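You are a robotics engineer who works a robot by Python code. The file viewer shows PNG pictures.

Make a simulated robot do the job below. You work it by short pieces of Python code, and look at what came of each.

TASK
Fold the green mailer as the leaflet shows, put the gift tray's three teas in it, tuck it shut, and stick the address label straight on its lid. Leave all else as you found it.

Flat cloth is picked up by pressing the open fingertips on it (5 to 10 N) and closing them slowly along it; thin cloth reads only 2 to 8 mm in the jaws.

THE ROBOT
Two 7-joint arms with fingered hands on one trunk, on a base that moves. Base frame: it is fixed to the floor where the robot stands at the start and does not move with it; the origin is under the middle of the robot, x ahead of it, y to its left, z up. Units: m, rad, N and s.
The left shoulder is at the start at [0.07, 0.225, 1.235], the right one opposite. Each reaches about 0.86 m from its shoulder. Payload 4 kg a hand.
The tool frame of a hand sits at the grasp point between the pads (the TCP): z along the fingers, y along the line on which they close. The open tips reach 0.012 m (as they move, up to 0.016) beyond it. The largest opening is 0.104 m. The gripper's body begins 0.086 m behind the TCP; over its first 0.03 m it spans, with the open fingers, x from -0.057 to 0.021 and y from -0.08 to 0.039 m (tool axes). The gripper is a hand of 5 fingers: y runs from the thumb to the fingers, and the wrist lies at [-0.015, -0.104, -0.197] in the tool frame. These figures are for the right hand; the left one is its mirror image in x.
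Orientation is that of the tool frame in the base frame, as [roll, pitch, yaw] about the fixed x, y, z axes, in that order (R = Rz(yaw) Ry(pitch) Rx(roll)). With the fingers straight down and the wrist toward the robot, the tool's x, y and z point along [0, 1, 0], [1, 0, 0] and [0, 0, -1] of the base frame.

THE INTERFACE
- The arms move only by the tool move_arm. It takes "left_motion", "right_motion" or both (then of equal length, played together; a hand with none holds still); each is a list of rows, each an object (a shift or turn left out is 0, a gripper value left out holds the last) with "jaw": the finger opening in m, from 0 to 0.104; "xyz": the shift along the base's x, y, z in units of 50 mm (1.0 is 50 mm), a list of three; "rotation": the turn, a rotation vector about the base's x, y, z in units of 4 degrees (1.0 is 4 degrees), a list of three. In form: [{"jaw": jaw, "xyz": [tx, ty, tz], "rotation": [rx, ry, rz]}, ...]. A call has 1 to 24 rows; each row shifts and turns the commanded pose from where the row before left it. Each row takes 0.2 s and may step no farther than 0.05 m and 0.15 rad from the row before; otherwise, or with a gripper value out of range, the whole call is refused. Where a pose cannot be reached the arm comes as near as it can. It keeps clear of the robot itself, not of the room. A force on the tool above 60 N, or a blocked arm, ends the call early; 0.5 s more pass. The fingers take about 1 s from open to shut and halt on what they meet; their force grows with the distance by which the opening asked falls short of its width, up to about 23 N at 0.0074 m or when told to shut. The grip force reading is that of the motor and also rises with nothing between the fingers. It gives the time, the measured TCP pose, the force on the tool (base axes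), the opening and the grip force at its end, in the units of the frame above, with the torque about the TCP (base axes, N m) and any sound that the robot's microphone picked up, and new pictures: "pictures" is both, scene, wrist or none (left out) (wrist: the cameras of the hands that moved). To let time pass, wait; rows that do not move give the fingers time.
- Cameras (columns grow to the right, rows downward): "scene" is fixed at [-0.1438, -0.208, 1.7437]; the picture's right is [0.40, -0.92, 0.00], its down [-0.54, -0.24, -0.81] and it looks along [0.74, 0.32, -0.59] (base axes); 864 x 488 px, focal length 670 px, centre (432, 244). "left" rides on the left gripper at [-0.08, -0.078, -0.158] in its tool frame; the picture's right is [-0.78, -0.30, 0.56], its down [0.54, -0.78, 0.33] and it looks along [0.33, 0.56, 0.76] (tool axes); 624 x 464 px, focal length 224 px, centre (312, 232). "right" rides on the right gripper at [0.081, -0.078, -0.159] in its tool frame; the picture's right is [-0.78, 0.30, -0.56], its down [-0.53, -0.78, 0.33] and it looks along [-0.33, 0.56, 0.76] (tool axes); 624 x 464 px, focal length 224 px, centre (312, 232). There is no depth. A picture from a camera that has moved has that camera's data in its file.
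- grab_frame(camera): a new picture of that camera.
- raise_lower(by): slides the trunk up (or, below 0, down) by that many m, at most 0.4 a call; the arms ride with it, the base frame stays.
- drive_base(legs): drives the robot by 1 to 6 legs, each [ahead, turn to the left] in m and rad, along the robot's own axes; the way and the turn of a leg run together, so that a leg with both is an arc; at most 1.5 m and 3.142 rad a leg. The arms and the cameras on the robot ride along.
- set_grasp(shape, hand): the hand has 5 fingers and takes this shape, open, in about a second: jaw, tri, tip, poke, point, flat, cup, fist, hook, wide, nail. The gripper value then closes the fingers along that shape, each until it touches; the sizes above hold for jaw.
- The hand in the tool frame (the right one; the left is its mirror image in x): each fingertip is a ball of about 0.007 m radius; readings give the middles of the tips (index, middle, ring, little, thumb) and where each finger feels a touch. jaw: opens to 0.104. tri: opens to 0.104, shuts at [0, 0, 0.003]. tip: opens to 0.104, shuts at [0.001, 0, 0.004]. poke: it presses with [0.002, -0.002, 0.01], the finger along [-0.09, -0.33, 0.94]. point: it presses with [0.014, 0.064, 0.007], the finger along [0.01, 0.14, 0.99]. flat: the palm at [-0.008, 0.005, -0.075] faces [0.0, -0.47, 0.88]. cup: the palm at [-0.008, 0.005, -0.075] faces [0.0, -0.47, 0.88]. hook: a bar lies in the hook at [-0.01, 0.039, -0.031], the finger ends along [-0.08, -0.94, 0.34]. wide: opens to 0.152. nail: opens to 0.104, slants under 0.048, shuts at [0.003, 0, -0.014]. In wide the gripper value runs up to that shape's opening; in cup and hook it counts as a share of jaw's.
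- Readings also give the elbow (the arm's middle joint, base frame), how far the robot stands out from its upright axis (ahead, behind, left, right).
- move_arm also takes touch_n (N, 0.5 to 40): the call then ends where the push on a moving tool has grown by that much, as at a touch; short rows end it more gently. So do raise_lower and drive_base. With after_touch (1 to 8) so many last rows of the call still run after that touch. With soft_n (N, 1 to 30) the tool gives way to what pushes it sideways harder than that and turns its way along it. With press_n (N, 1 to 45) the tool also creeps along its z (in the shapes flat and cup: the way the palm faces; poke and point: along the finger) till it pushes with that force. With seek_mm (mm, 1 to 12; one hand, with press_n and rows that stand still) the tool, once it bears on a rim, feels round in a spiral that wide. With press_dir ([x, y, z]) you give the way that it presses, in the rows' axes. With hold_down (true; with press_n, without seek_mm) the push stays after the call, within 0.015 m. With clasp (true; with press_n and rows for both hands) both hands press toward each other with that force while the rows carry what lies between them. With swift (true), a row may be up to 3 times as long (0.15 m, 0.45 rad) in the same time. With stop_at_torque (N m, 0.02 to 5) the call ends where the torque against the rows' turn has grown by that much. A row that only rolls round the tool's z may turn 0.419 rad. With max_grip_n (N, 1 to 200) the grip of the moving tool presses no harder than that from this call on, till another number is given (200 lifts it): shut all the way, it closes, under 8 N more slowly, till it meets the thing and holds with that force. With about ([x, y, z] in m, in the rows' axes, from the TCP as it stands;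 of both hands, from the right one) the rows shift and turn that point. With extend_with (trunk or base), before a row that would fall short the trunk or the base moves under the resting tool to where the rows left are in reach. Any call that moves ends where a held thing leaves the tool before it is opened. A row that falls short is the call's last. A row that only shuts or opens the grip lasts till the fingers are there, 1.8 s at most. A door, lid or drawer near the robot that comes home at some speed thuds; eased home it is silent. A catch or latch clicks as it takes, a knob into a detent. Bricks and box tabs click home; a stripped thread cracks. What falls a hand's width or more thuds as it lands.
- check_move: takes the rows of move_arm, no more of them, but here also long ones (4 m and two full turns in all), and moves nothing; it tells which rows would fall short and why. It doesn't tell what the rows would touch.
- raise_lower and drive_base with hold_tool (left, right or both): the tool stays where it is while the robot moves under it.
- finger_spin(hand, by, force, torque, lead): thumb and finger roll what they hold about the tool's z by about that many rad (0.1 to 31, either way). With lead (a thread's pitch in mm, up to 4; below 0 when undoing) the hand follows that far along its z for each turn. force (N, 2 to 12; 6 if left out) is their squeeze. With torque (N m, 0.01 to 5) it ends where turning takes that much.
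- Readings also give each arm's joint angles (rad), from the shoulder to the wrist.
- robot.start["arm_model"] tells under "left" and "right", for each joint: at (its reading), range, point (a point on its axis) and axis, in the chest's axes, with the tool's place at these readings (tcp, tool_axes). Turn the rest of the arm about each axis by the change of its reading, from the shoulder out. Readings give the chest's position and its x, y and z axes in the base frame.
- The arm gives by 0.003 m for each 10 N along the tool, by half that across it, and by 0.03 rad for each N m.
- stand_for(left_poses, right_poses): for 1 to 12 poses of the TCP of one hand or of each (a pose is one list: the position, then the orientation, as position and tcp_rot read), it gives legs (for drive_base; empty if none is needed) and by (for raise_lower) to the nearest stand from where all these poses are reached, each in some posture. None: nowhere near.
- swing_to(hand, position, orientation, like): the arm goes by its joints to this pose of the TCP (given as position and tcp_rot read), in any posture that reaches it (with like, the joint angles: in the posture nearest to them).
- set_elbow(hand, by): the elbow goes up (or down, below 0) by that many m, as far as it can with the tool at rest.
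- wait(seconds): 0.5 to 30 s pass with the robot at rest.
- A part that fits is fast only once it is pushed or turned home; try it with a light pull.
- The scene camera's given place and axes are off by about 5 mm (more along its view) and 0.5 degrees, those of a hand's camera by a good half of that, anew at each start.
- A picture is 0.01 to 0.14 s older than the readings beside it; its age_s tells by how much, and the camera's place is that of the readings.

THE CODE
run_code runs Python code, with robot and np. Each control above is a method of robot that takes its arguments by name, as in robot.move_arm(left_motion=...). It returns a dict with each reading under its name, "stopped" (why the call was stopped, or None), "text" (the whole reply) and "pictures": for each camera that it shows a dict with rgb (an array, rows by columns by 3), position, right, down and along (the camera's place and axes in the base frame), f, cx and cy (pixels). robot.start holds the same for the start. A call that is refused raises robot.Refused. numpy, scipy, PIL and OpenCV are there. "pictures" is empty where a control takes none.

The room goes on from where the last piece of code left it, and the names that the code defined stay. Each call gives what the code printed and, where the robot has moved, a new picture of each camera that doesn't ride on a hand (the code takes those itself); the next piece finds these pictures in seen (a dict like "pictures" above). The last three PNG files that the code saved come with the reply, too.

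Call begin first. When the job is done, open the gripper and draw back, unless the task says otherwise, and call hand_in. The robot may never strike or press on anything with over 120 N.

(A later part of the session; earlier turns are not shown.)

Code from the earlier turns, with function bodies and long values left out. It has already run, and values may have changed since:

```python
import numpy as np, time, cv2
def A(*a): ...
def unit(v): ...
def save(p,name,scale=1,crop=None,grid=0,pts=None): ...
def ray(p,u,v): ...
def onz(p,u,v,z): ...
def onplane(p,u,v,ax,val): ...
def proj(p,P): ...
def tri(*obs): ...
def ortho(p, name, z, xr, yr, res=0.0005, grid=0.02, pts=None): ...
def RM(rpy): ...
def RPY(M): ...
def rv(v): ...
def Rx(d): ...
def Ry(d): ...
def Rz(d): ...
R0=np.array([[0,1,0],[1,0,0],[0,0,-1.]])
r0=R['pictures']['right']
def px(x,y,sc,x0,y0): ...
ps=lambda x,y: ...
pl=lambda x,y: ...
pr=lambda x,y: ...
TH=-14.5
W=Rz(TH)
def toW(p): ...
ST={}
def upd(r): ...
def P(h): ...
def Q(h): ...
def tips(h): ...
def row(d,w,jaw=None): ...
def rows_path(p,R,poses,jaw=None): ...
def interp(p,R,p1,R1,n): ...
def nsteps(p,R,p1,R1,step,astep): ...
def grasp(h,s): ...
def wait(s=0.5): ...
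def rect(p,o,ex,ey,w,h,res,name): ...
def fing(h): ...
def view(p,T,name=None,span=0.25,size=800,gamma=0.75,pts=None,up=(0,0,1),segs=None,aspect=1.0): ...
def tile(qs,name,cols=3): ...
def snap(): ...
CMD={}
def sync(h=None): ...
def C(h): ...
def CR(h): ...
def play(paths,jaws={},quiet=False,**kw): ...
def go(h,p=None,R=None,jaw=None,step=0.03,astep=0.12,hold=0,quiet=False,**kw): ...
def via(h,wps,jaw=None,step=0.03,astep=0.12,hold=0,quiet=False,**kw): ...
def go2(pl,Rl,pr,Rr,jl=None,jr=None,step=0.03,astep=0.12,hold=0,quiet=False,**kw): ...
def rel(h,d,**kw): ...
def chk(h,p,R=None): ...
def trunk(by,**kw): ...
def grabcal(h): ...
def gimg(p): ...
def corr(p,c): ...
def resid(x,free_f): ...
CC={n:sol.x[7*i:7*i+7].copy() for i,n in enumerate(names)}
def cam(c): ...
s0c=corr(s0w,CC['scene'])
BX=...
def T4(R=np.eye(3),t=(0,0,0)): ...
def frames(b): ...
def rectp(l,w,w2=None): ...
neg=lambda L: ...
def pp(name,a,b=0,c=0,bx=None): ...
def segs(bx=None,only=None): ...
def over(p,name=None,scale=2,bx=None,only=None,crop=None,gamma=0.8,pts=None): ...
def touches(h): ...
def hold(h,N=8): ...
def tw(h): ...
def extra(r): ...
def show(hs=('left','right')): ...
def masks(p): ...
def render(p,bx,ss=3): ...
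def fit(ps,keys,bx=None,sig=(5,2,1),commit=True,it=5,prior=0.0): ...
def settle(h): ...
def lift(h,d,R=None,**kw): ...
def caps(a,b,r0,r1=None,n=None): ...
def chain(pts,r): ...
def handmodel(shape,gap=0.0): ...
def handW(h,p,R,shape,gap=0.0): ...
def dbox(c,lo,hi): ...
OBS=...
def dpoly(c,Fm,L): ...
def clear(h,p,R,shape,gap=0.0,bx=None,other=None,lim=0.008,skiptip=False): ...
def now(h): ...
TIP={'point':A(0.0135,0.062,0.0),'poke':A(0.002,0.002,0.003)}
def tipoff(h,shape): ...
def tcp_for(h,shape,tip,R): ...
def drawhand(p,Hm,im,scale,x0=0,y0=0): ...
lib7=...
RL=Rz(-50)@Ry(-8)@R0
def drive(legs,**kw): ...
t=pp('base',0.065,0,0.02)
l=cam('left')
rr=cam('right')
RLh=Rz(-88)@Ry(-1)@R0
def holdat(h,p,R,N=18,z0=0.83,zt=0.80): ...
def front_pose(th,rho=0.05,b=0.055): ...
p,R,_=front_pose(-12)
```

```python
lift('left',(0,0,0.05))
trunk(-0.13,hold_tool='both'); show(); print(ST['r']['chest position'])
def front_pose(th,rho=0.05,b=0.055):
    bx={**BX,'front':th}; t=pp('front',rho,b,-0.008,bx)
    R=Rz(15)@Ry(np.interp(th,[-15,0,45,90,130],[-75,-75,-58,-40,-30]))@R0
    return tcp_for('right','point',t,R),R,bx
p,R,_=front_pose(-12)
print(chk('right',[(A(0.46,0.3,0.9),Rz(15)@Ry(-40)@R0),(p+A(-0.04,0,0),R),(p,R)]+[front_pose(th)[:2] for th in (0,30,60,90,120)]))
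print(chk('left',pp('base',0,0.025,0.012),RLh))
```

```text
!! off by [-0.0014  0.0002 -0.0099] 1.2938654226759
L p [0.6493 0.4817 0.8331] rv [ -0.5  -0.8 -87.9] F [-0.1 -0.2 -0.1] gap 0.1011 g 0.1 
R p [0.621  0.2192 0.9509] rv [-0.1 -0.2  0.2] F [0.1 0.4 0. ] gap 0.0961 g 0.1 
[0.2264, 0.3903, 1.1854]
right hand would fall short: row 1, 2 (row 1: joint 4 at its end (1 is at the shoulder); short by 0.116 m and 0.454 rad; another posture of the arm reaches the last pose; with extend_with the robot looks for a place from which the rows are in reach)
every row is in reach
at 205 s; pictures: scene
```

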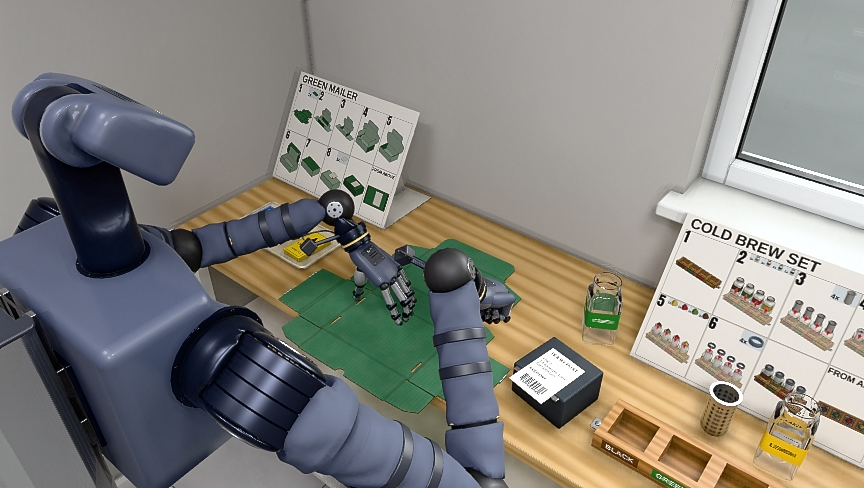

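```python
def other(h): return 'left' if h=='right' else 'right'
def pathclear(h,wps,shape=None,gap=None,lim=0.008,bx=None,oth=True,frm=None):
    p,R=frm or CMD[h]; worst={}; shape=shape or ST[h]['shape']; gap=ST[h]['gap'] if gap is None else gap
    o=now(other(h)) if oth is True else (oth or None)
    for k,(p1,R1) in enumerate(wps):
        p1=np.array(p1,float); R1=R if R1 is None else R1
        for pi,Ri in interp(p,R,p1,R1,nsteps(p,R,p1,R1,0.012,0.08)):
            for n,v in clear(h,pi,Ri,shape,gap,bx=bx,other=o,lim=lim).items():
                if n not in worst or v<worst[n][0]: worst[n]=(v,k)
        p,R=p1,R1
    return worst
def plan(h,wps,**kw):
    R=CR(h); ww=[]
    for p1,R1 in wps:
        R=R if R1 is None else R1; ww.append((np.array(p1,float),R))
    c=pathclear(h,ww,**kw); t=chk(h,ww); print('clear:',c,'|',t); return c,('every row' in t)
wps=[(A(0.53,0.18,0.86),Rz(15)@Ry(-40)@R0),(A(0.46,0.20,0.73),R),(p+A(-0.045,0,0),R),(p,R)]
plan('right',wps)
print(chk('right',wps+[front_pose(th)[:2] for th in (0,30,60,90,120)]))
```

```text
clear: {} | every row is in reach
every row is in reach
at 205 s; pictures: scene
```

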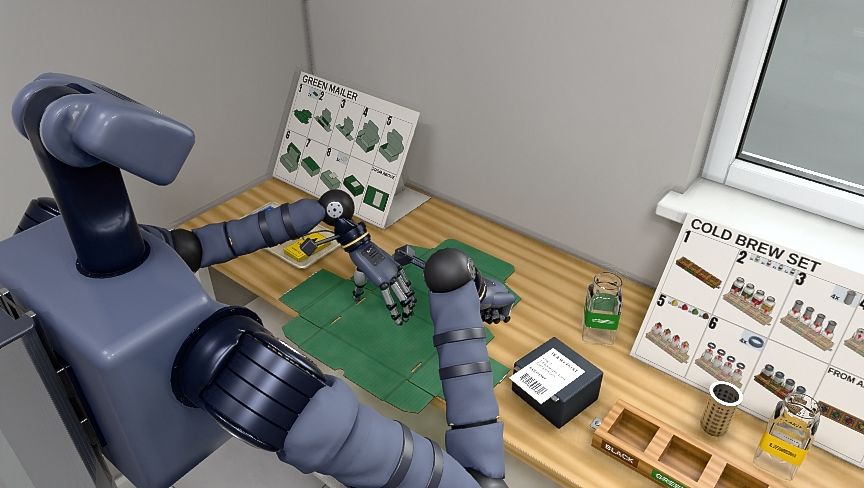

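```python
via('right',wps,hold=1); settle('right')
holdat('left',pp('base',0,0.025),RLh,20,z0=0.82)
l=cam('left'); rr=cam('right'); fit([l,cam('scene')],['x','y','yaw'],sig=(3,1))
def ftan(h,name,bx):
    n=frames(bx)[name][:3,2]; return round(float(ST[h]['F']@n),2)
for th in (-3,5,12,20,30,45):
    p,R,bx=front_pose(th); go('right',p,R,step=0.004,hold=4,quiet=True); print(th,'Fn',ftan('right','front',bx),np.round(ST['right']['F'],1),tw('right'),P('right')-p)
BX['front']=45
l=cam('left'); rr=cam('right'); s=cam('scene'); fit([l,rr,s],['x','y','yaw','front'],sig=(4,2,1))
tile([over(l,scale=1.2),over(rr,scale=1.2)],'o1.png')
```

```text
R p [0.5139 0.3834 0.7011] rv [  9.7 -74.4  12.6] F [-0.7 -0.1  0.3] gap 0.0961 g 0.0 
L p [0.6493 0.4807 0.7932] rv [ -0.9  -0.7 -88.3] F [ 0.4  0.6 -0.1] gap 0.097 g 0.0 
    stopped in row 6 (left hand): the force on the tool changed by as much as was asked 
L p [0.6496 0.4799 0.7933] rv [ -1.3  -2.2 -88.3] F [-1.2  3.6 20.9] gap 0.0971 g 0.1 {'mid': [0.6594, 0.4192, 0.783], 'thumb': [0.647, 0.5436, 0.7844]}
fit {'x': 0.6484, 'y': 0.4599, 'yaw': 0.2} cost 557.0 info [24.74  4.05 20.71]
-3 Fn -0.61 [ 0.1 -0.1 -0.6] None [0.0003 0.     0.0016]
5 Fn -2.76 [ 0.3 -0.1 -2.8] {'idx': [0.5083, 0.4004, 0.7888]} [-0.0002 -0.0003  0.0001]
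12 Fn -3.17 [ 0.3  0.5 -3.3] {'idx': [0.5105, 0.3995, 0.7951]} [ 0.0007 -0.0011 -0.    ]
20 Fn -6.28 [-0.2 -0.8 -6.6] {'idx': [0.5262, 0.3998, 0.7989]} [ 0.0003 -0.0013  0.0003]
30 Fn -5.6 [-1.2 -1.5 -5.8] {'idx': [0.529, 0.3997, 0.8078]} [ 0.001  -0.002  -0.0002]
45 Fn -5.37 [-2.7  0.  -4.9] {'idx': [0.5417, 0.4032, 0.8152]} [-0.0005 -0.0016  0.0001]
fit {'x': 0.6509, 'y': 0.4582, 'yaw': 0.9, 'front': 47.1} cost 569.9 info [67.46  4.76 42.32 56.83]
at 233 s; pictures: scene, o1.png
```

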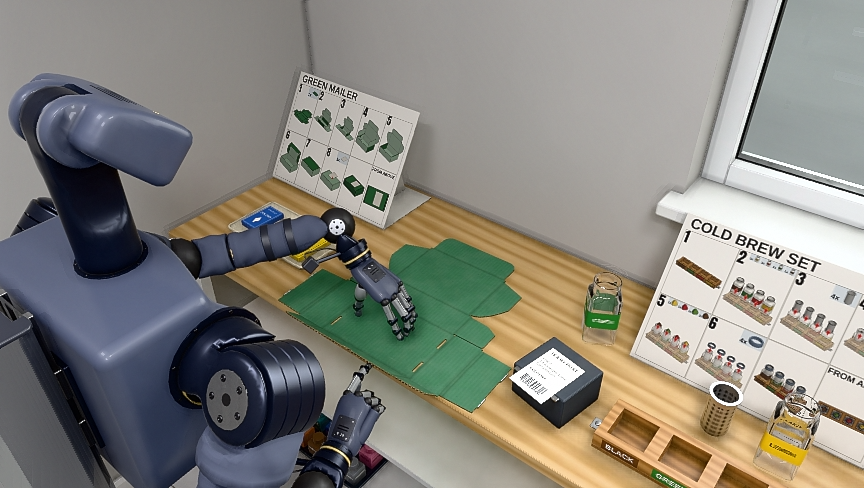

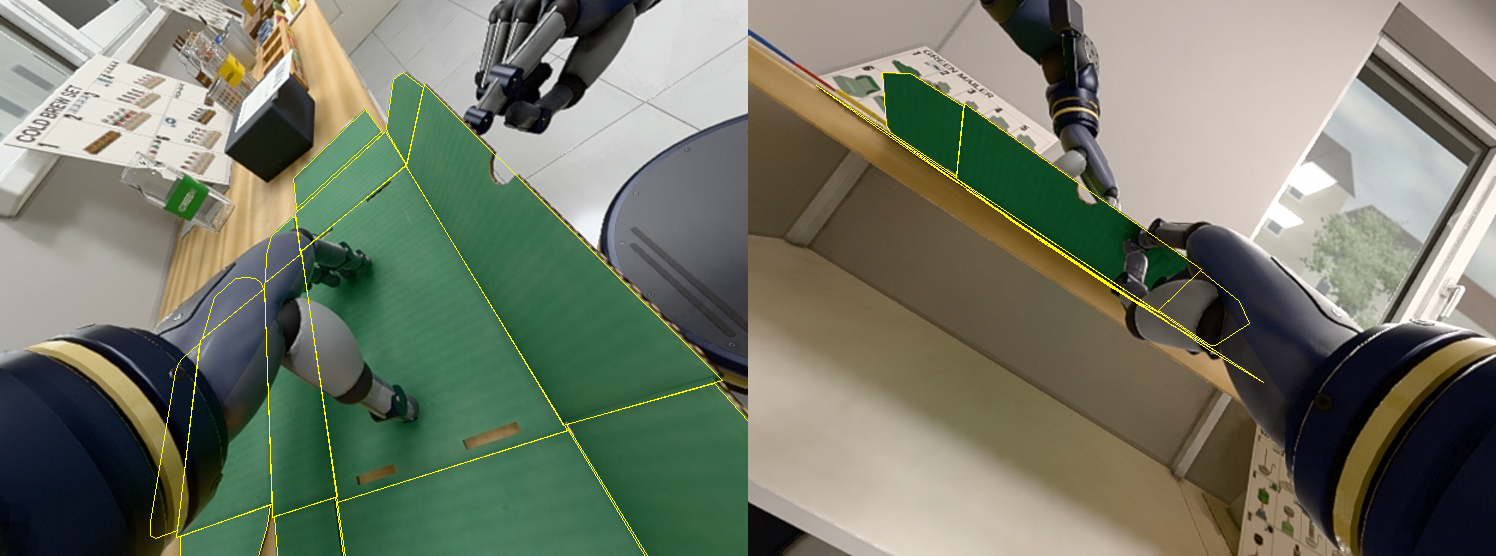

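```python
def arc(h,posef,a0,a1,da=4,hold=2,quiet=True,**kw):
    n=max(1,int(np.ceil(abs(a1-a0)/da))); path=[posef(a)[:2] for a in np.linspace(a0,a1,n+1)[1:]]
    p0,R0_=CMD[h]; first=interp(p0,R0_,*path[0],nsteps(p0,R0_,*path[0],0.01,0.1))
    return play({h:first+path[1:]+[path[-1]]*hold},quiet=quiet,**kw)
arc('right',front_pose,45,15); show('right')
BX['front']=30; l=cam('left'); rr=cam('right'); fit([l,rr],['front'],sig=(5,2,1))
arc('right',front_pose,15,70); show('right')
arc('right',front_pose,70,95); show()
BX['front']=95; l=cam('left'); rr=cam('right'); fit([l,rr],['x','front'],sig=(4,2,1)); i1=over(l,scale=1.2)
arc('right',front_pose,95,50); show('right')
BX['front']=70; l=cam('left'); rr=cam('right'); fit([l,rr],['front'],sig=(5,2,1))
tile([i1,over(l,scale=1.2)],'o1.png')
```

```text
R p [0.5102 0.381  0.7282] rv [  8.9 -68.9  13.1] F [-0.4 -0.5  0.1] gap 0.096 g 0.0 
fit {'front': 29.1} cost 1874.9 info [12.37]
R p [0.5143 0.3753 0.7793] rv [  6.  -47.8  14. ] F [-4.3  1.1 -3. ] gap 0.0 g 0.1 {'idx': [0.5614, 0.3994, 0.8318]}
L p [0.6493 0.4797 0.7927] rv [ -0.9  -1.9 -87.9] F [ 2.1  1.3 19.1] gap 0.0949 g 0.1 {'mid': [0.6597, 0.418, 0.7832], 'thumb': [0.6443, 0.5444, 0.7845]}
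R p [0.5286 0.3749 0.7964] rv [  5.2 -38.7  14.5] F [-3.4  0.5 -1. ] gap 0.0 g 0.0 {'idx': [0.5804, 0.3991, 0.8356]}
fit {'x': 0.6492, 'front': 100.5} cost 922.2 info [30.91  3.95]
R p [0.5077 0.3786 0.7633] rv [  7.3 -55.7  13.8] F [0.1 1.4 0.4] gap 0.0957 g 0.0 
fit {'front': 72.2} cost 501.6 info [137.19]
at 254 s; pictures: scene, o1.png
```

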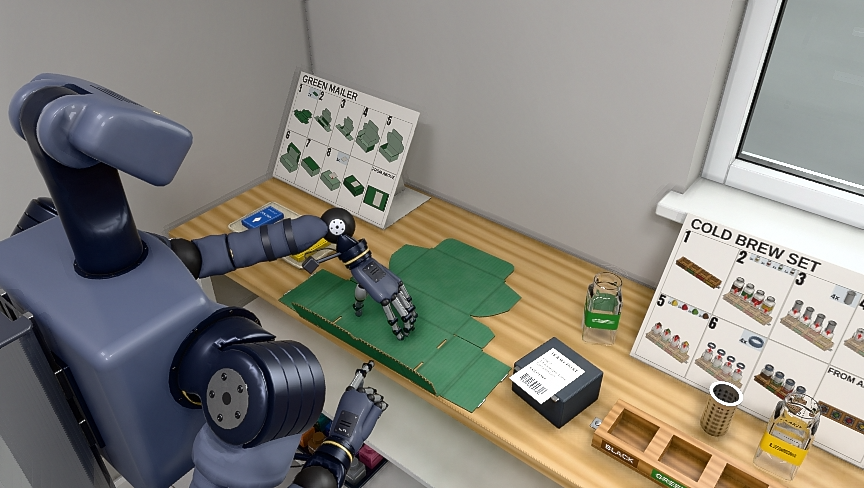

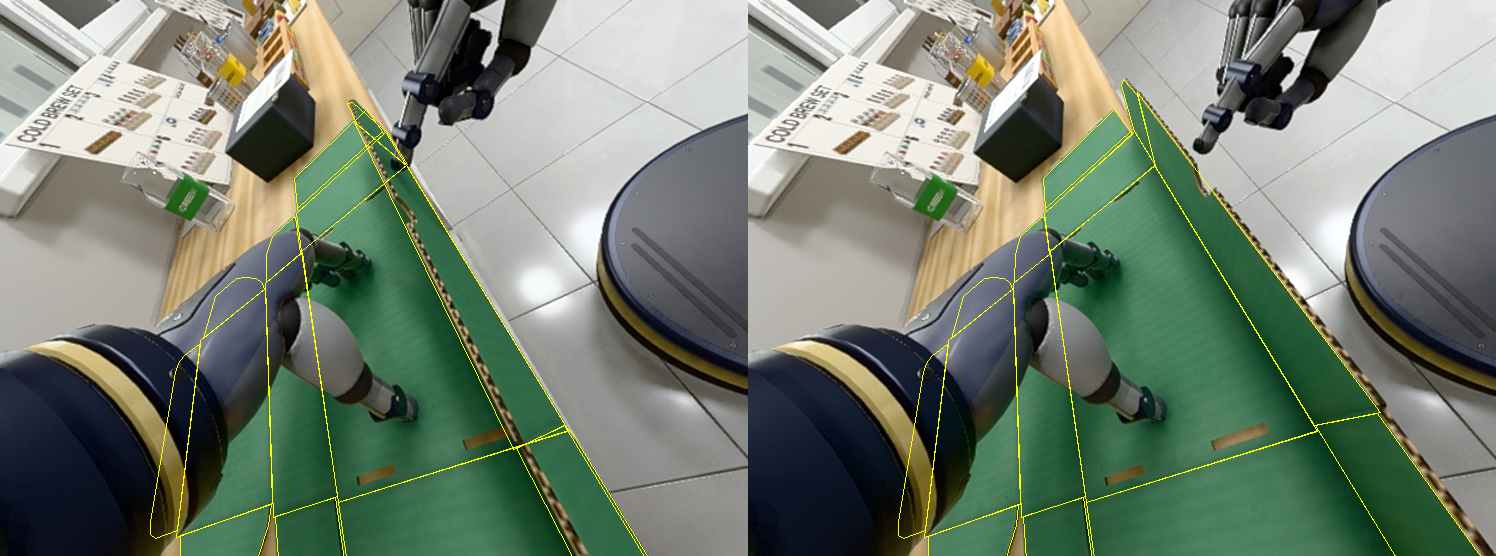

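```python
arc('right',front_pose,50,113); show()
l1=cam('left')
arc('right',front_pose,113,60); show('right')
BX['front']=88; l=cam('left'); rr=cam('right'); s=cam('scene'); fit([l,rr,s],['front'],sig=(4,2,1))
tile([over(l1,scale=1.2,bx={**BX,'front':116}),over(l,scale=1.2),over(rr,scale=1.2),over(s,scale=3,crop=(270,260,520,440))],'o1.png',2)
```

```text
L p [0.6493 0.4796 0.7927] rv [ -0.9  -1.9 -88. ] F [ 2.4  2.4 19.6] gap 0.0939 g 0.0 {'mid': [0.6596, 0.418, 0.7831], 'thumb': [0.6434, 0.5447, 0.7839]}
R p [0.5403 0.3759 0.799 ] rv [  4.5 -34.6  14.3] F [-2.6 -0.2 -0.4] gap 0.0003 g 0.0 {'idx': [0.5952, 0.4015, 0.8356]}
R p [0.5099 0.3784 0.7722] rv [  7.  -51.7  13.8] F [-0.1  0.2 -0.5] gap 0.0961 g 0.1 
fit {'front': 82.8} cost 555.1 info [128.63]
at 267 s; pictures: scene, o1.png
```

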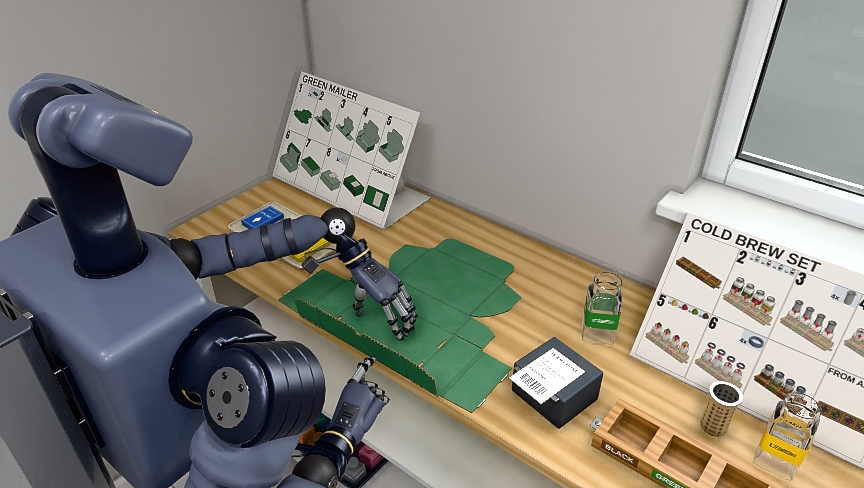

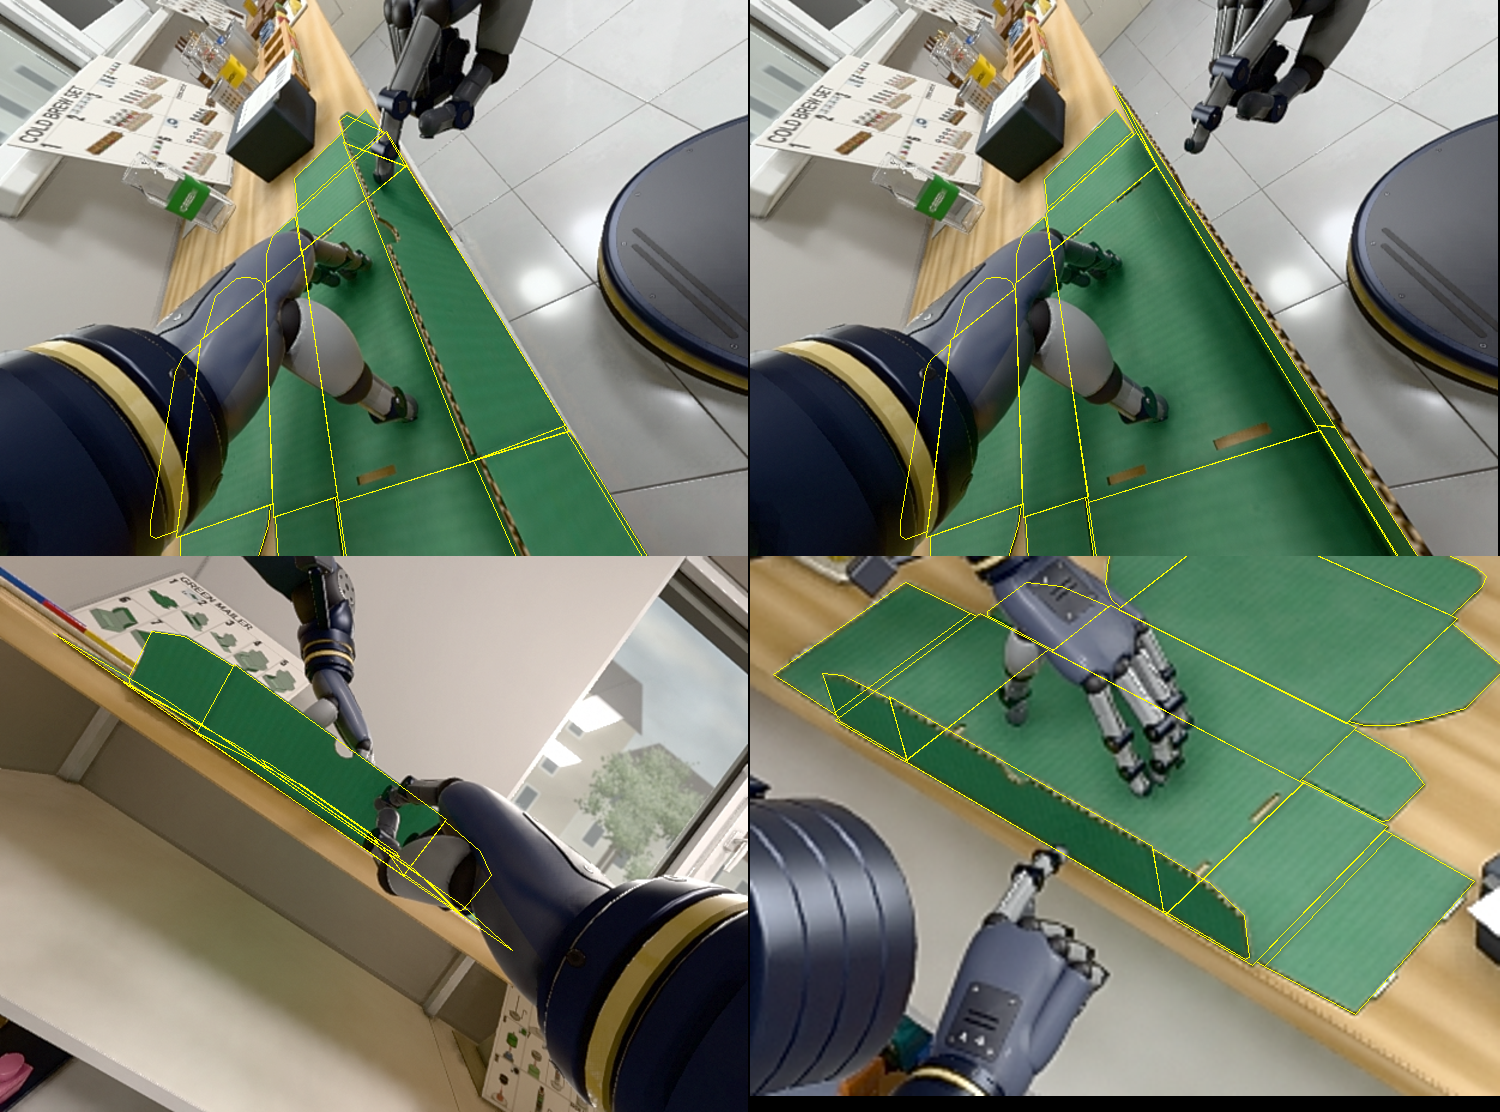

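```python
arc('right',front_pose,60,126,da=5); show()
l1=cam('left')
arc('right',front_pose,126,70,da=6); show('right')
BX['front']=88; l=cam('left'); rr=cam('right'); s=cam('scene'); fit([l,rr,s],['front'],sig=(4,2,1))
wait(5); l2=cam('left'); fit([l2,rr,s],['front'],sig=(2,1))
tile([over(l1,scale=1.2,bx={**BX,'front':128}),over(l2,scale=1.2)],'o1.png',2)
```

```text
L p [0.6492 0.4794 0.7925] rv [ -0.8  -1.8 -88. ] F [ 2.5  0.4 18.7] gap 0.0933 g 0.0 {'mid': [0.6592, 0.4178, 0.7838], 'thumb': [0.6425, 0.5434, 0.7846]}
R p [0.5494 0.3752 0.7952] rv [  4.2 -31.   15. ] F [-3.9  0.3  0.7] gap 0.0001 g 0.2 {'idx': [0.6067, 0.401, 0.8268]}
R p [0.5151 0.3781 0.7798] rv [  6.4 -47.6  14.1] F [-0.  -0.7 -0.3] gap 0.0001 g 0.1 
fit {'front': 87.1} cost 1017.0 info [3.88]
fit {'front': 87.1} cost 1001.2 info [3.83]
at 285 s; pictures: scene, o1.png
```

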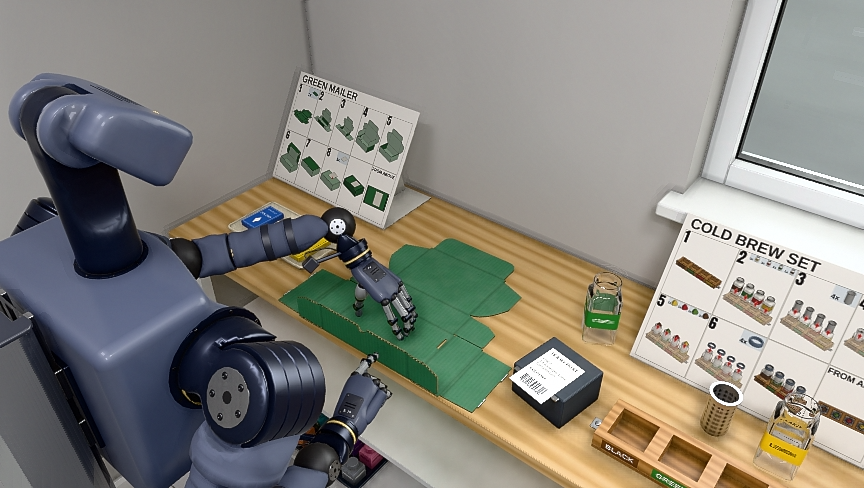

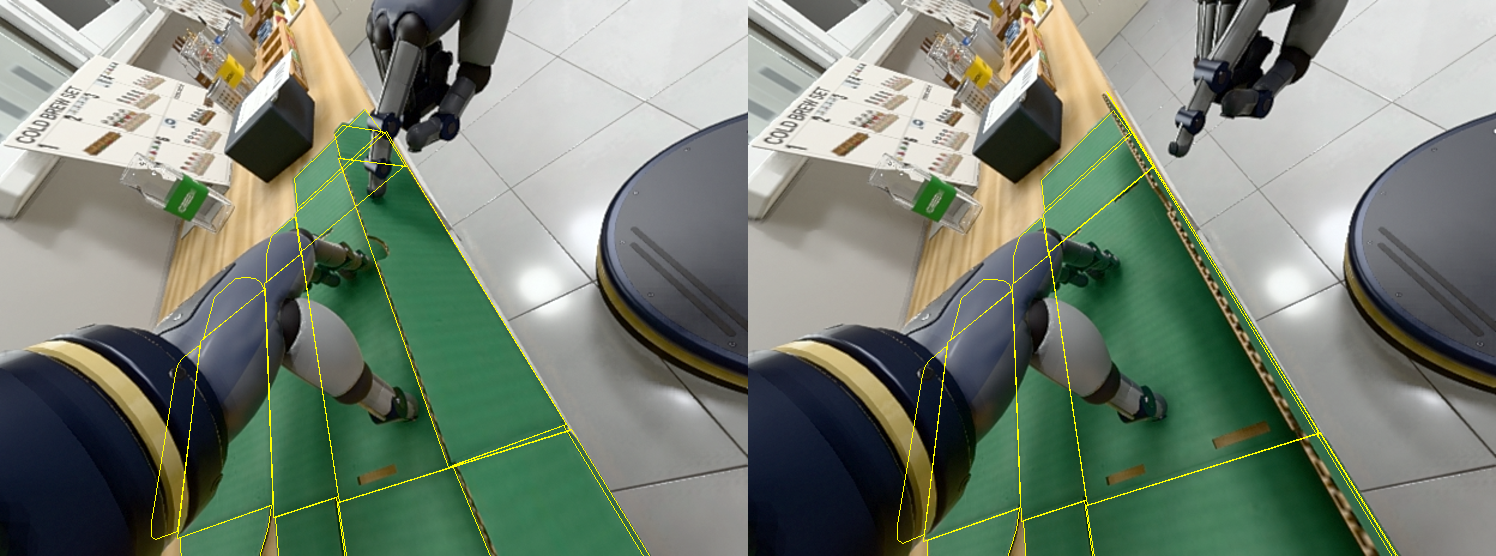

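```python
lib7=lib7.replace("    elif shape=='fist':","""    elif shape=='flat':
        for i,t in enumerate([(0.012,0.094,-0.022),(-0.0107,0.103,-0.016),(-0.032,0.093,-0.019),(-0.054,0.07,-0.029)]): S['f%d'%i]=caps(MCP[i],t,0.0105,0.008)
        S['th']=chain([TB,(0.03,0.012,-0.072),(0.04,0.036,-0.057),(0.046,0.054,-0.046)],rt)
    elif shape=='fist':""").replace("TIP={","TIP={'flat':A(0.012,0.094,-0.022),")
open('lib7.py','w').write(lib7); exec(lib7)
def ang(p,u,v,name,rho,key=None,rng=(-20,200),b=(-0.2,0.2)):
    # fold angles for which the line at rho on that panel passes through the pixel
    key=key or name; res=[]; As=np.arange(rng[0],rng[1],0.25); o,d=ray(p,u,v)
    for a in As:
        F=frames({**BX,key:a})[name]; X=(F@A(rho,0,0,1))[:3]; n=np.cross(d,F[:3,1]); res.append((X-o)@n/np.linalg.norm(n))
    res=np.array(res); i=np.where(res[:-1]*res[1:]<0)[0]; return As[i]
print(ang(l2,447.5,354,'front',0.0675),ang(l2,(1190-748)/1.2,242/1.2,'front',0.0675))
BX['front']=93
print('bottle top',tri((s0c,606,281),(corr(toW(r0),CC['right']),522/1.5,152/1.5)))
wps=[(A(0.48,0.33,0.82),Rz(15)@Ry(-40)@R0),(A(0.55,0.25,0.90),Rz(30)@Ry(-10)@R0),(A(0.62,0.27,0.92),Rz(75)@R0)]
if plan('right',wps)[1]: via('right',wps)
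lift('left',(0,0,0.09))
wps=[(A(0.72,0.66,0.92),Rz(-85)@R0)]
if plan('left',wps)[1]: via('left',wps)
grasp('left','flat'); grasp('right','poke')
for yaw in (70,90):
  for roll in (0,10,20):
    R=Ry(roll)@Rz(yaw)@R0; print(yaw,roll,clear('right',tcp_for('right','poke',pp('base',-0.0635,0,0.012),R),R,'poke',skiptip=True))
```

```text
[92.5] [89.75]
bottle top (array([0.927 , 0.1241, 0.9078]), [array([-0.2, -0.4]), array([0.1, 0.4])])
clear: {} | every row is in reach
R p [0.6204 0.2709 0.9222] rv [ 0.   0.2 75. ] F [-0.5  0.3 -0.2] gap 0.096 g 0.1 
  !! off by [ 0.0002  0.0005 -0.0103] 0.8263299580666466
clear: {} | every row is in reach
L p [0.7183 0.6599 0.9189] rv [ -0.5   0.1 -85. ] F [ 0.1 -0.4  0. ] gap 0.1028 g 0.1 
70 0 {'th/front': -9}
70 10 {'th/front': -12}
70 20 {'th/front': -3}
90 0 {'th/front': -10}
90 10 {'th/front': -7}
90 20 {'th/front': 0}
at 297 s; pictures: scene
```

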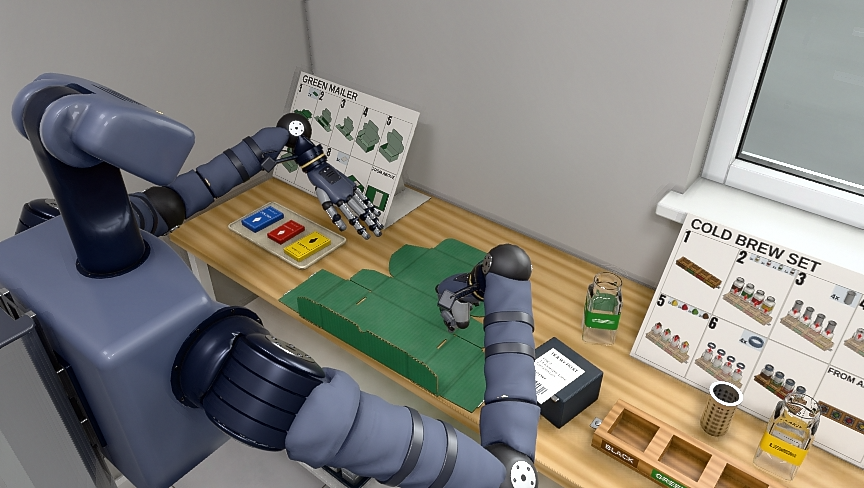

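```python
RP=Ry(12)@Rz(90)@R0
t0=pp('base',-0.035,0,0.014)
wps=[(tcp_for('right','poke',t0+A(0,0,0.09),RP),RP),(tcp_for('right','poke',t0,RP),RP)]
c,ok=plan('right',wps); print(chk('right',wps+[(wps[-1][0]+A(-0.075,0,0),RP)]))
if ok:
    via('right',wps,hold=1); settle('right')
    rel('right',(-0.068,0,0),step=0.005,hold=1)
    BX['x']-=0.048
    l=cam('left'); rr=cam('right'); s=cam('scene'); fit([l,rr,s],['x','y','yaw'],sig=(8,4,2,1))
    tile([over(l,scale=1.2),over(rr,scale=1.2)],'o1.png',2)
```

```text
clear: {'f0/table': (8, 1), 'f0/base': (6, 1)} | every row is in reach
every row is in reach
R p [0.618  0.455  0.7996] rv [ 9.2  9.4 89.8] F [-0.4  0.5 -0.5] gap 0.0 g 0.0 
R p [0.5481 0.4553 0.7991] rv [ 9.5  9.7 89.6] F [-0.   0.5  0.1] gap 0.0 g 0.0 
fit {'x': 0.6107, 'y': 0.4567, 'yaw': 1.1} cost 2267.5 info [22.23 10.3  25.51]
at 305 s; pictures: scene, o1.png
```

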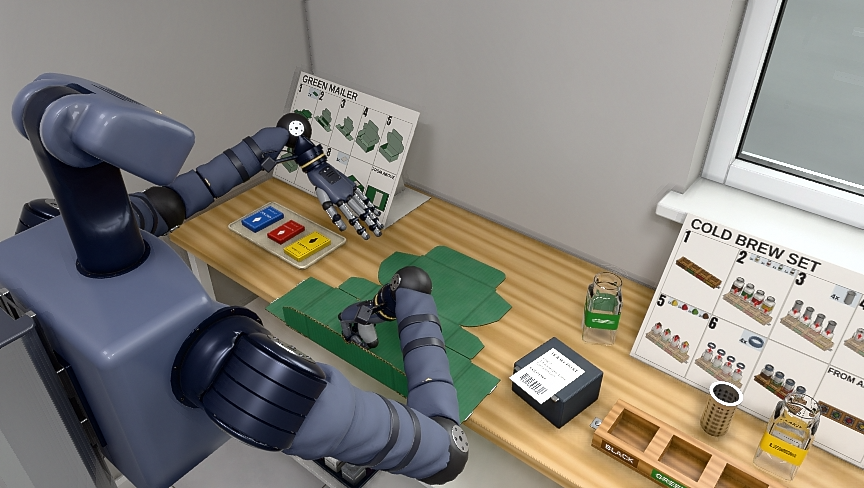

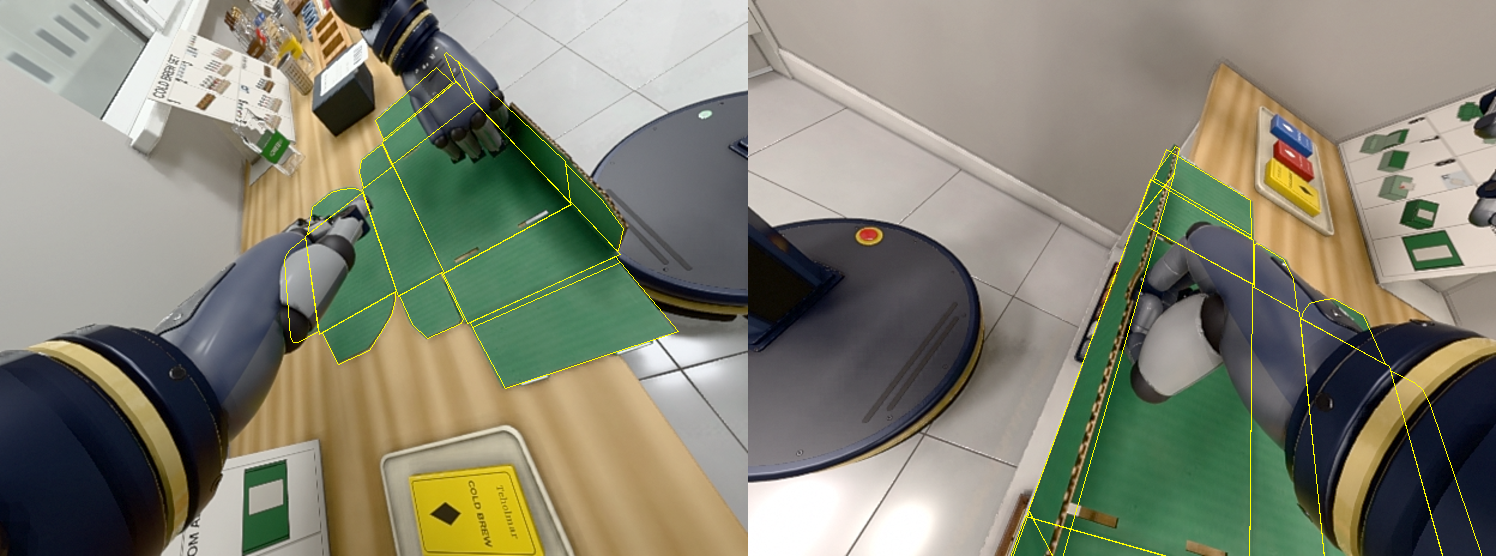

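```python
rel('right',(0.002,0,-0.005),step=0.002,hold=1)
def tilt(deg,x0=None):
    x0=BX['x'] if x0 is None else x0; d=x0-0.578
    return dict(pitch=-deg,x=0.578+d*np.cos(np.radians(deg)),z=0.781+d*np.sin(np.radians(deg)))
XB=BX['x']
rel('right',(0.0,0,-0.005),step=0.001,hold=2)
rel('right',(0.0,0,-0.004),step=0.001,hold=2)
BX.update(tilt(12,XB)); BX['back']=-3; BX['lid']=-1
l=cam('left'); rr=cam('right'); s=cam('scene'); fit([l,s],['x','y','z','yaw','pitch','back'],sig=(6,3,1))
tile([over(l,scale=1.2),over(s,scale=2.5,crop=(250,220,550,440))],'o1.png',2)
print(pp('wl',0.059,-0.07),pp('wl',0.059,-0.115))
```

```text
R p [0.5497 0.4547 0.7938] rv [ 9.4  9.7 89.6] F [-0.2  0.5  1.2] gap 0.0 g 0.1 {'idx': [0.5503, 0.4572, 0.7829]}
R p [0.5512 0.4563 0.7883] rv [ 9.5  9.7 89.6] F [-1.4  1.4  3.9] gap 0.0 g 0.0 {'idx': [0.5534, 0.4577, 0.7783]}
R p [0.5492 0.4577 0.7843] rv [ 9.5  9.7 89.6] F [-0.9  1.2  3.2] gap 0.0 g 0.0 {'idx': [0.5499, 0.4591, 0.7749]}
fit {'x': 0.6075, 'y': 0.4578, 'z': 0.7942, 'yaw': 0.8, 'pitch': -17.4, 'back': -0.4} cost 399.5 info [11.78 12.23  4.99 19.64  7.79 31.79]
[0.8088 0.625  0.8555] [0.852  0.6256 0.8679]
at 309 s; pictures: scene, o1.png
```

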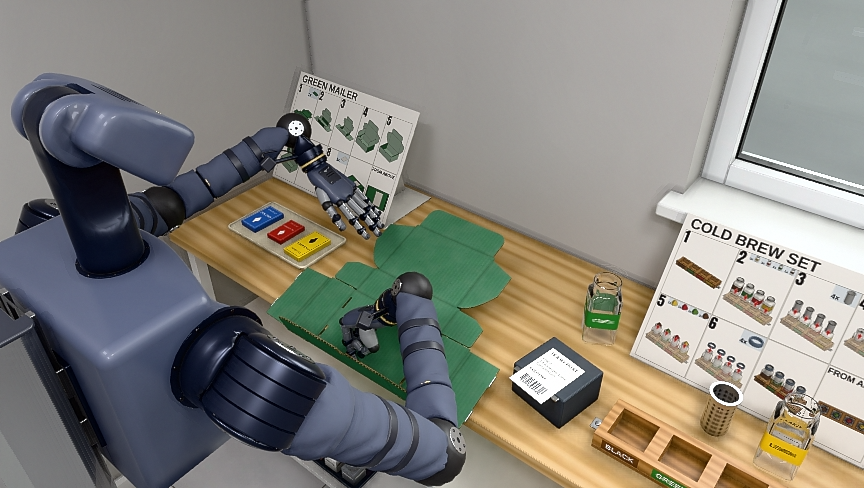

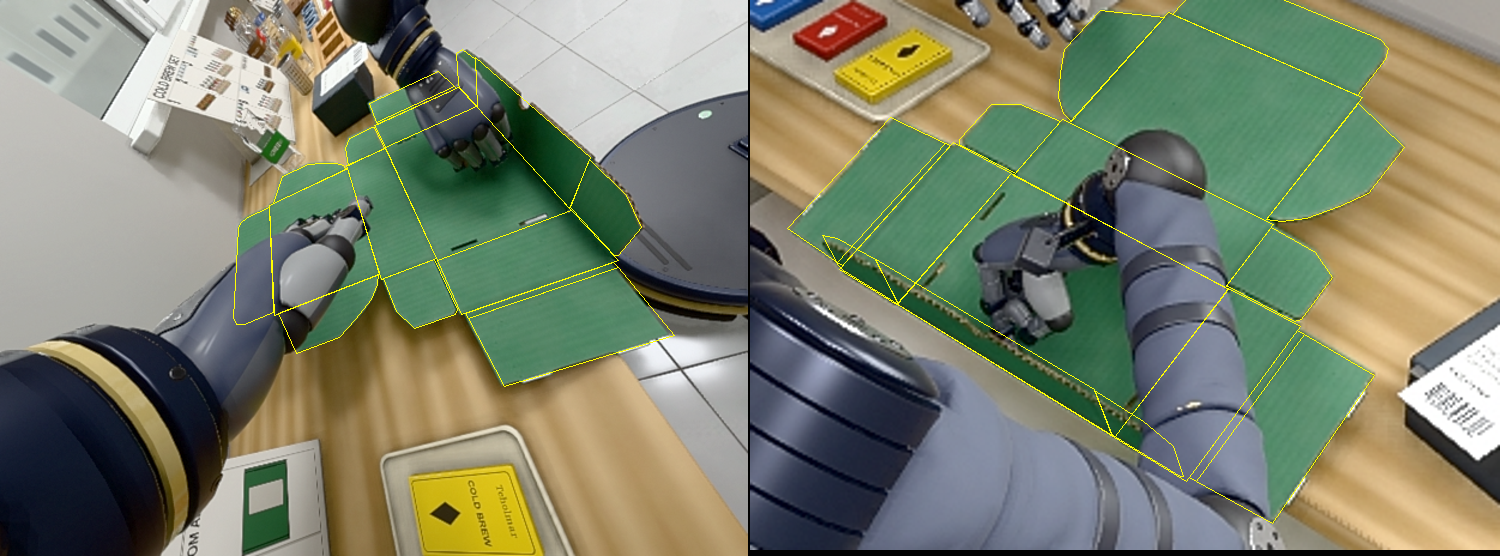

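```python
BX['front']=88
OBS['bottle']=((0.89,0.08,0.78),(0.96,0.16,0.92))
for yaw in (-55,-65,-75):
  for pit in (-12,-22):
    R=Rz(yaw)@Ry(pit)@R0
    t=pp('lid',0.08,0.135,-0.028)
    p=tcp_for('left','flat',t,R); w=p+R@A(0.015,-0.104,-0.197)
    print(yaw,pit,np.round(t,3),round(np.linalg.norm(w-A(0.19,0.66,1.185)),3),clear('left',p,R,'flat',lim=0.015),chk('left',p,R)[:60])
```

```text
-55 -12 [0.826 0.596 0.831] 0.589 {'f0/wl': -4} every row is in reach
-55 -22 [0.826 0.596 0.831] 0.6 {'th/wl': 3} every row is in reach
-65 -12 [0.826 0.596 0.831] 0.626 {'f0/wl': -1} every row is in reach
-65 -22 [0.826 0.596 0.831] 0.64 {'f0/wl': 5} every row is in reach
-75 -12 [0.826 0.596 0.831] 0.664 {'f0/wl': 1} left hand would fall short: row 1 (row 1: the arm is stretch
-75 -22 [0.826 0.596 0.831] 0.68 {'f0/wl': 8} left hand would fall short: row 1 (row 1: the arm is stretch
at 309 s; pictures: scene
```

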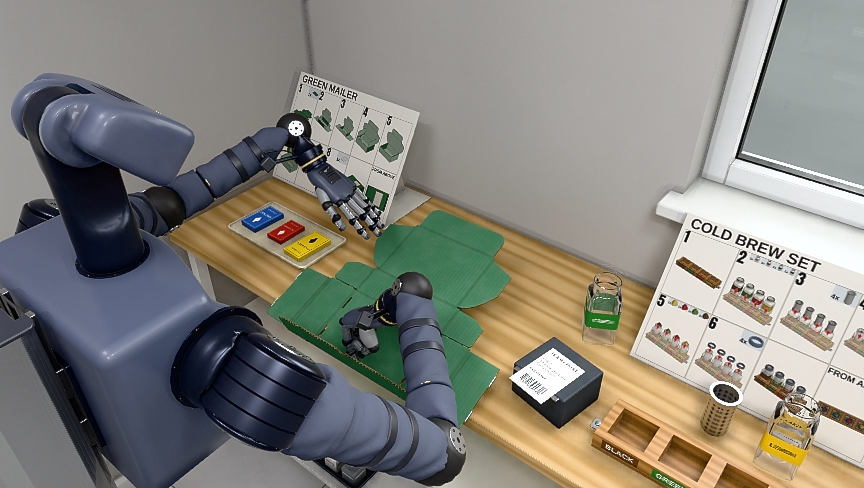

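```python
RLf=Rz(-62)@Ry(-22)@R0
t=pp('lid',0.08,0.135,-0.032)
p=tcp_for('left','flat',t,RLf)
wps=[(p+A(-0.02,0.075,0.08),RLf),(p+A(-0.02,0.075,0.005),RLf),(p,RLf)]
c,ok=plan('left',wps)
if ok and all(v[0]>0 for v in c.values()):
    via('left',wps,step=0.015,hold=1); settle('left'); show()
l=cam('left'); s=cam('scene')
tile([over(l,scale=1.2),over(s,scale=2.5,crop=(250,170,550,390))],'o1.png',2)
```

```text
clear: {} | every row is in reach
L p [0.8003 0.6719 0.7707] rv [-11.9 -19.7 -61.1] F [-0.1 -0.3  0.7] gap 0.0 g 0.0 
L p [0.8002 0.6714 0.7718] rv [-11.8 -19.8 -61.1] F [-0.4  0.1 -0.1] gap 0.0 g 0.1 
R p [0.5493 0.4547 0.784 ] rv [ 9.4  9.8 89.6] F [-0.9 -1.6  3. ] gap 0.0 g 0.1 {'idx': [0.5491, 0.4456, 0.7777]}
at 314 s; pictures: scene, o1.png
```

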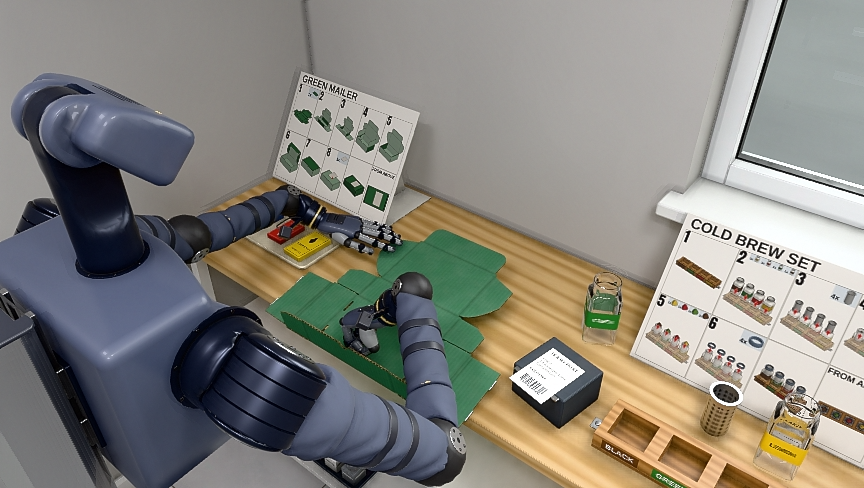

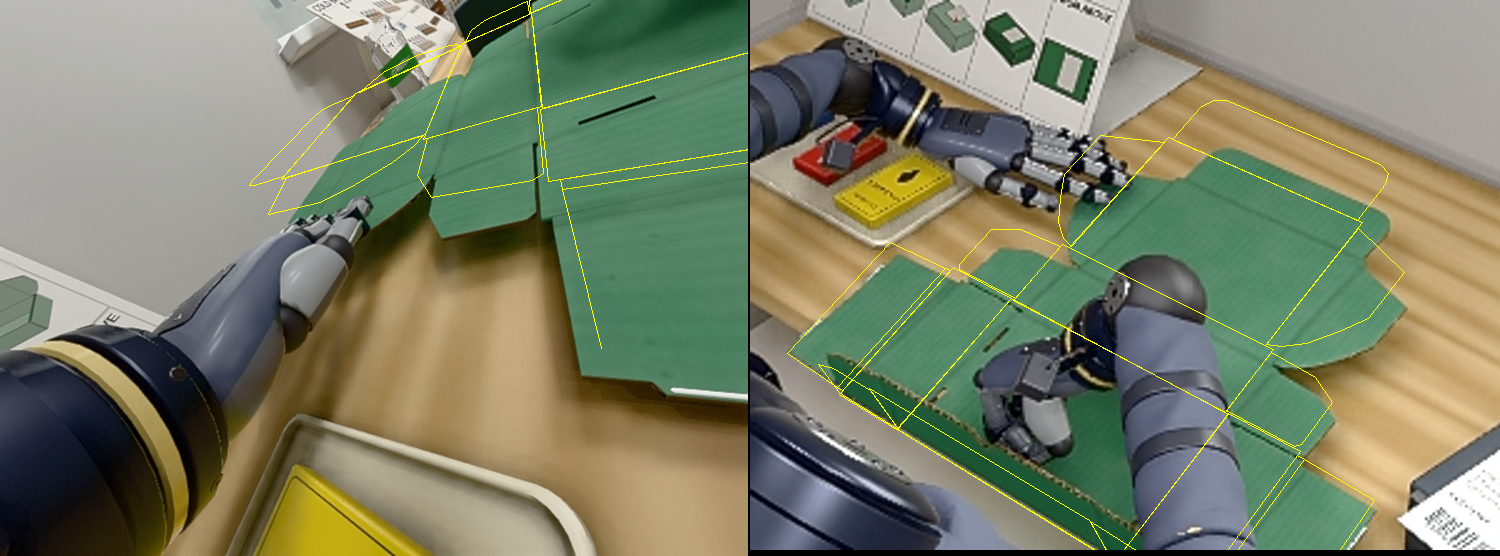

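```python
print(ST['right']['tips'][0],tips('right')[0], tips('left'))
BX.update(tilt(7,XB)); rr=cam('right'); fit([l,s],['x','y','z','yaw','pitch','back'],sig=(6,3,1))
tile([over(l,scale=1.2),over(rr,scale=1.2)],'o1.png',2)
```

```text
[ 0.0038 -0.0089 -0.0017] [0.546  0.4458 0.7865] [[0.8274 0.5975 0.8257]
 [0.8522 0.5964 0.8298]
 [0.8665 0.615  0.8298]
 [0.8762 0.6469 0.8356]
 [0.78   0.6218 0.8356]]
fit {'x': 0.6115, 'y': 0.4588, 'z': 0.7853, 'yaw': 0.4, 'pitch': -9.9, 'back': -2.1} cost 158.1 info [11.33 22.08 14.56 23.94 18.46 60.6 ]
at 314 s; pictures: o1.png
```

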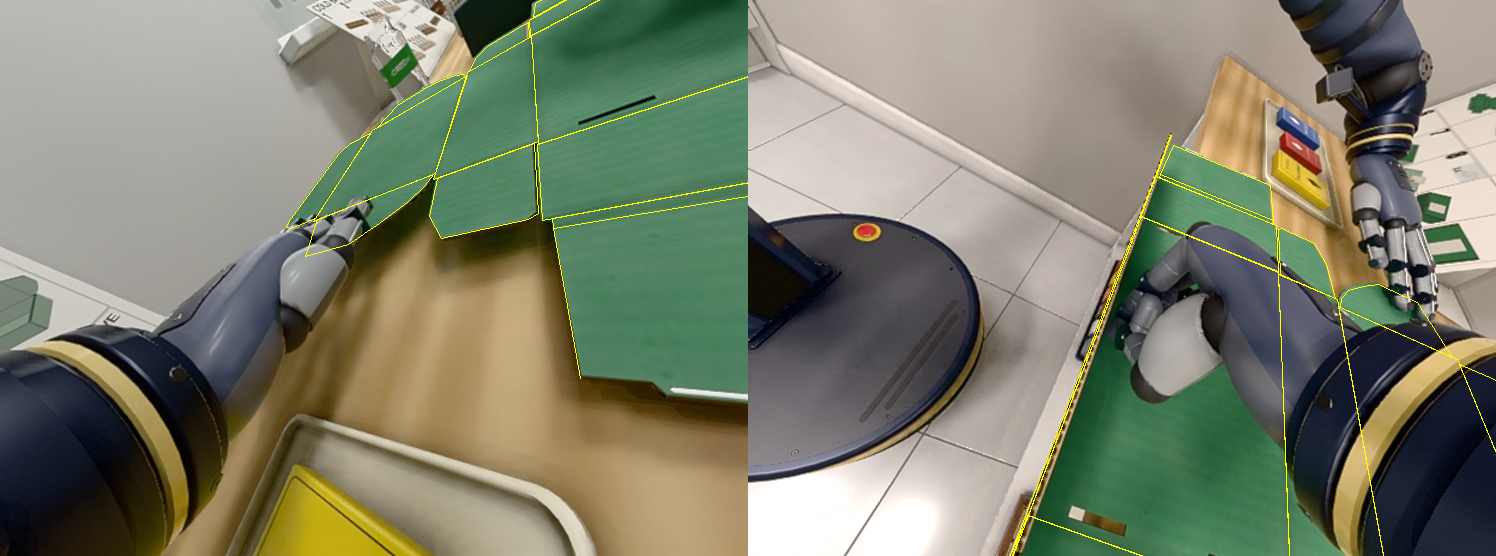

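```python
rel('left',(-0.02,0.07,0.005),step=0.015,hold=1)
print(ST['right']['tips'][0]); l=cam('left'); fit([l,cam('scene')],['x','y','z','yaw','pitch','back'],sig=(4,2,1))
rel('right',(0,0,-0.003),step=0.001,hold=4)
print(ST['right']['tips'][0]); l=cam('left'); s=cam('scene'); BX['pitch']-=4; fit([l,s],['x','y','z','yaw','pitch','back'],sig=(6,3,1))
print(pp('wl',0.059,-0.07),pp('wl',0.059,-0.115),tips('left')[:2])
tile([over(l,scale=1.2),over(s,scale=2.5,crop=(250,170,550,390))],'o1.png',2)
```

```text
L p [0.783  0.7402 0.7759] rv [-11.9 -19.8 -61.6] F [-0.1  0.8 -0.1] gap 0.0 g 0.0 
[ 0.004  -0.0081 -0.0011]
fit {'x': 0.6104, 'y': 0.4589, 'z': 0.7881, 'yaw': 0.7, 'pitch': -10.2, 'back': -0.3} cost 64.4 info [ 8.   10.85 16.87 15.67 14.13 52.23]
R p [0.5503 0.4546 0.7806] rv [ 9.5  9.7 89.6] F [-0.6  0.3  3.3] gap 0.0 g 0.1 {'idx': [0.5511, 0.447, 0.7731]}
[ 0.0043 -0.0071  0.0006]
fit {'x': 0.6093, 'y': 0.4594, 'z': 0.7913, 'yaw': 0.5, 'pitch': -18.5, 'back': -1.4} cost 93.6 info [ 4.67  7.58 17.36  9.36 19.25 64.4 ]
[0.8109 0.6256 0.8543] [0.8541 0.6259 0.8668] [[0.8078 0.6655 0.8303]
 [0.8325 0.6653 0.834 ]]
at 318 s; pictures: scene, o1.png
```

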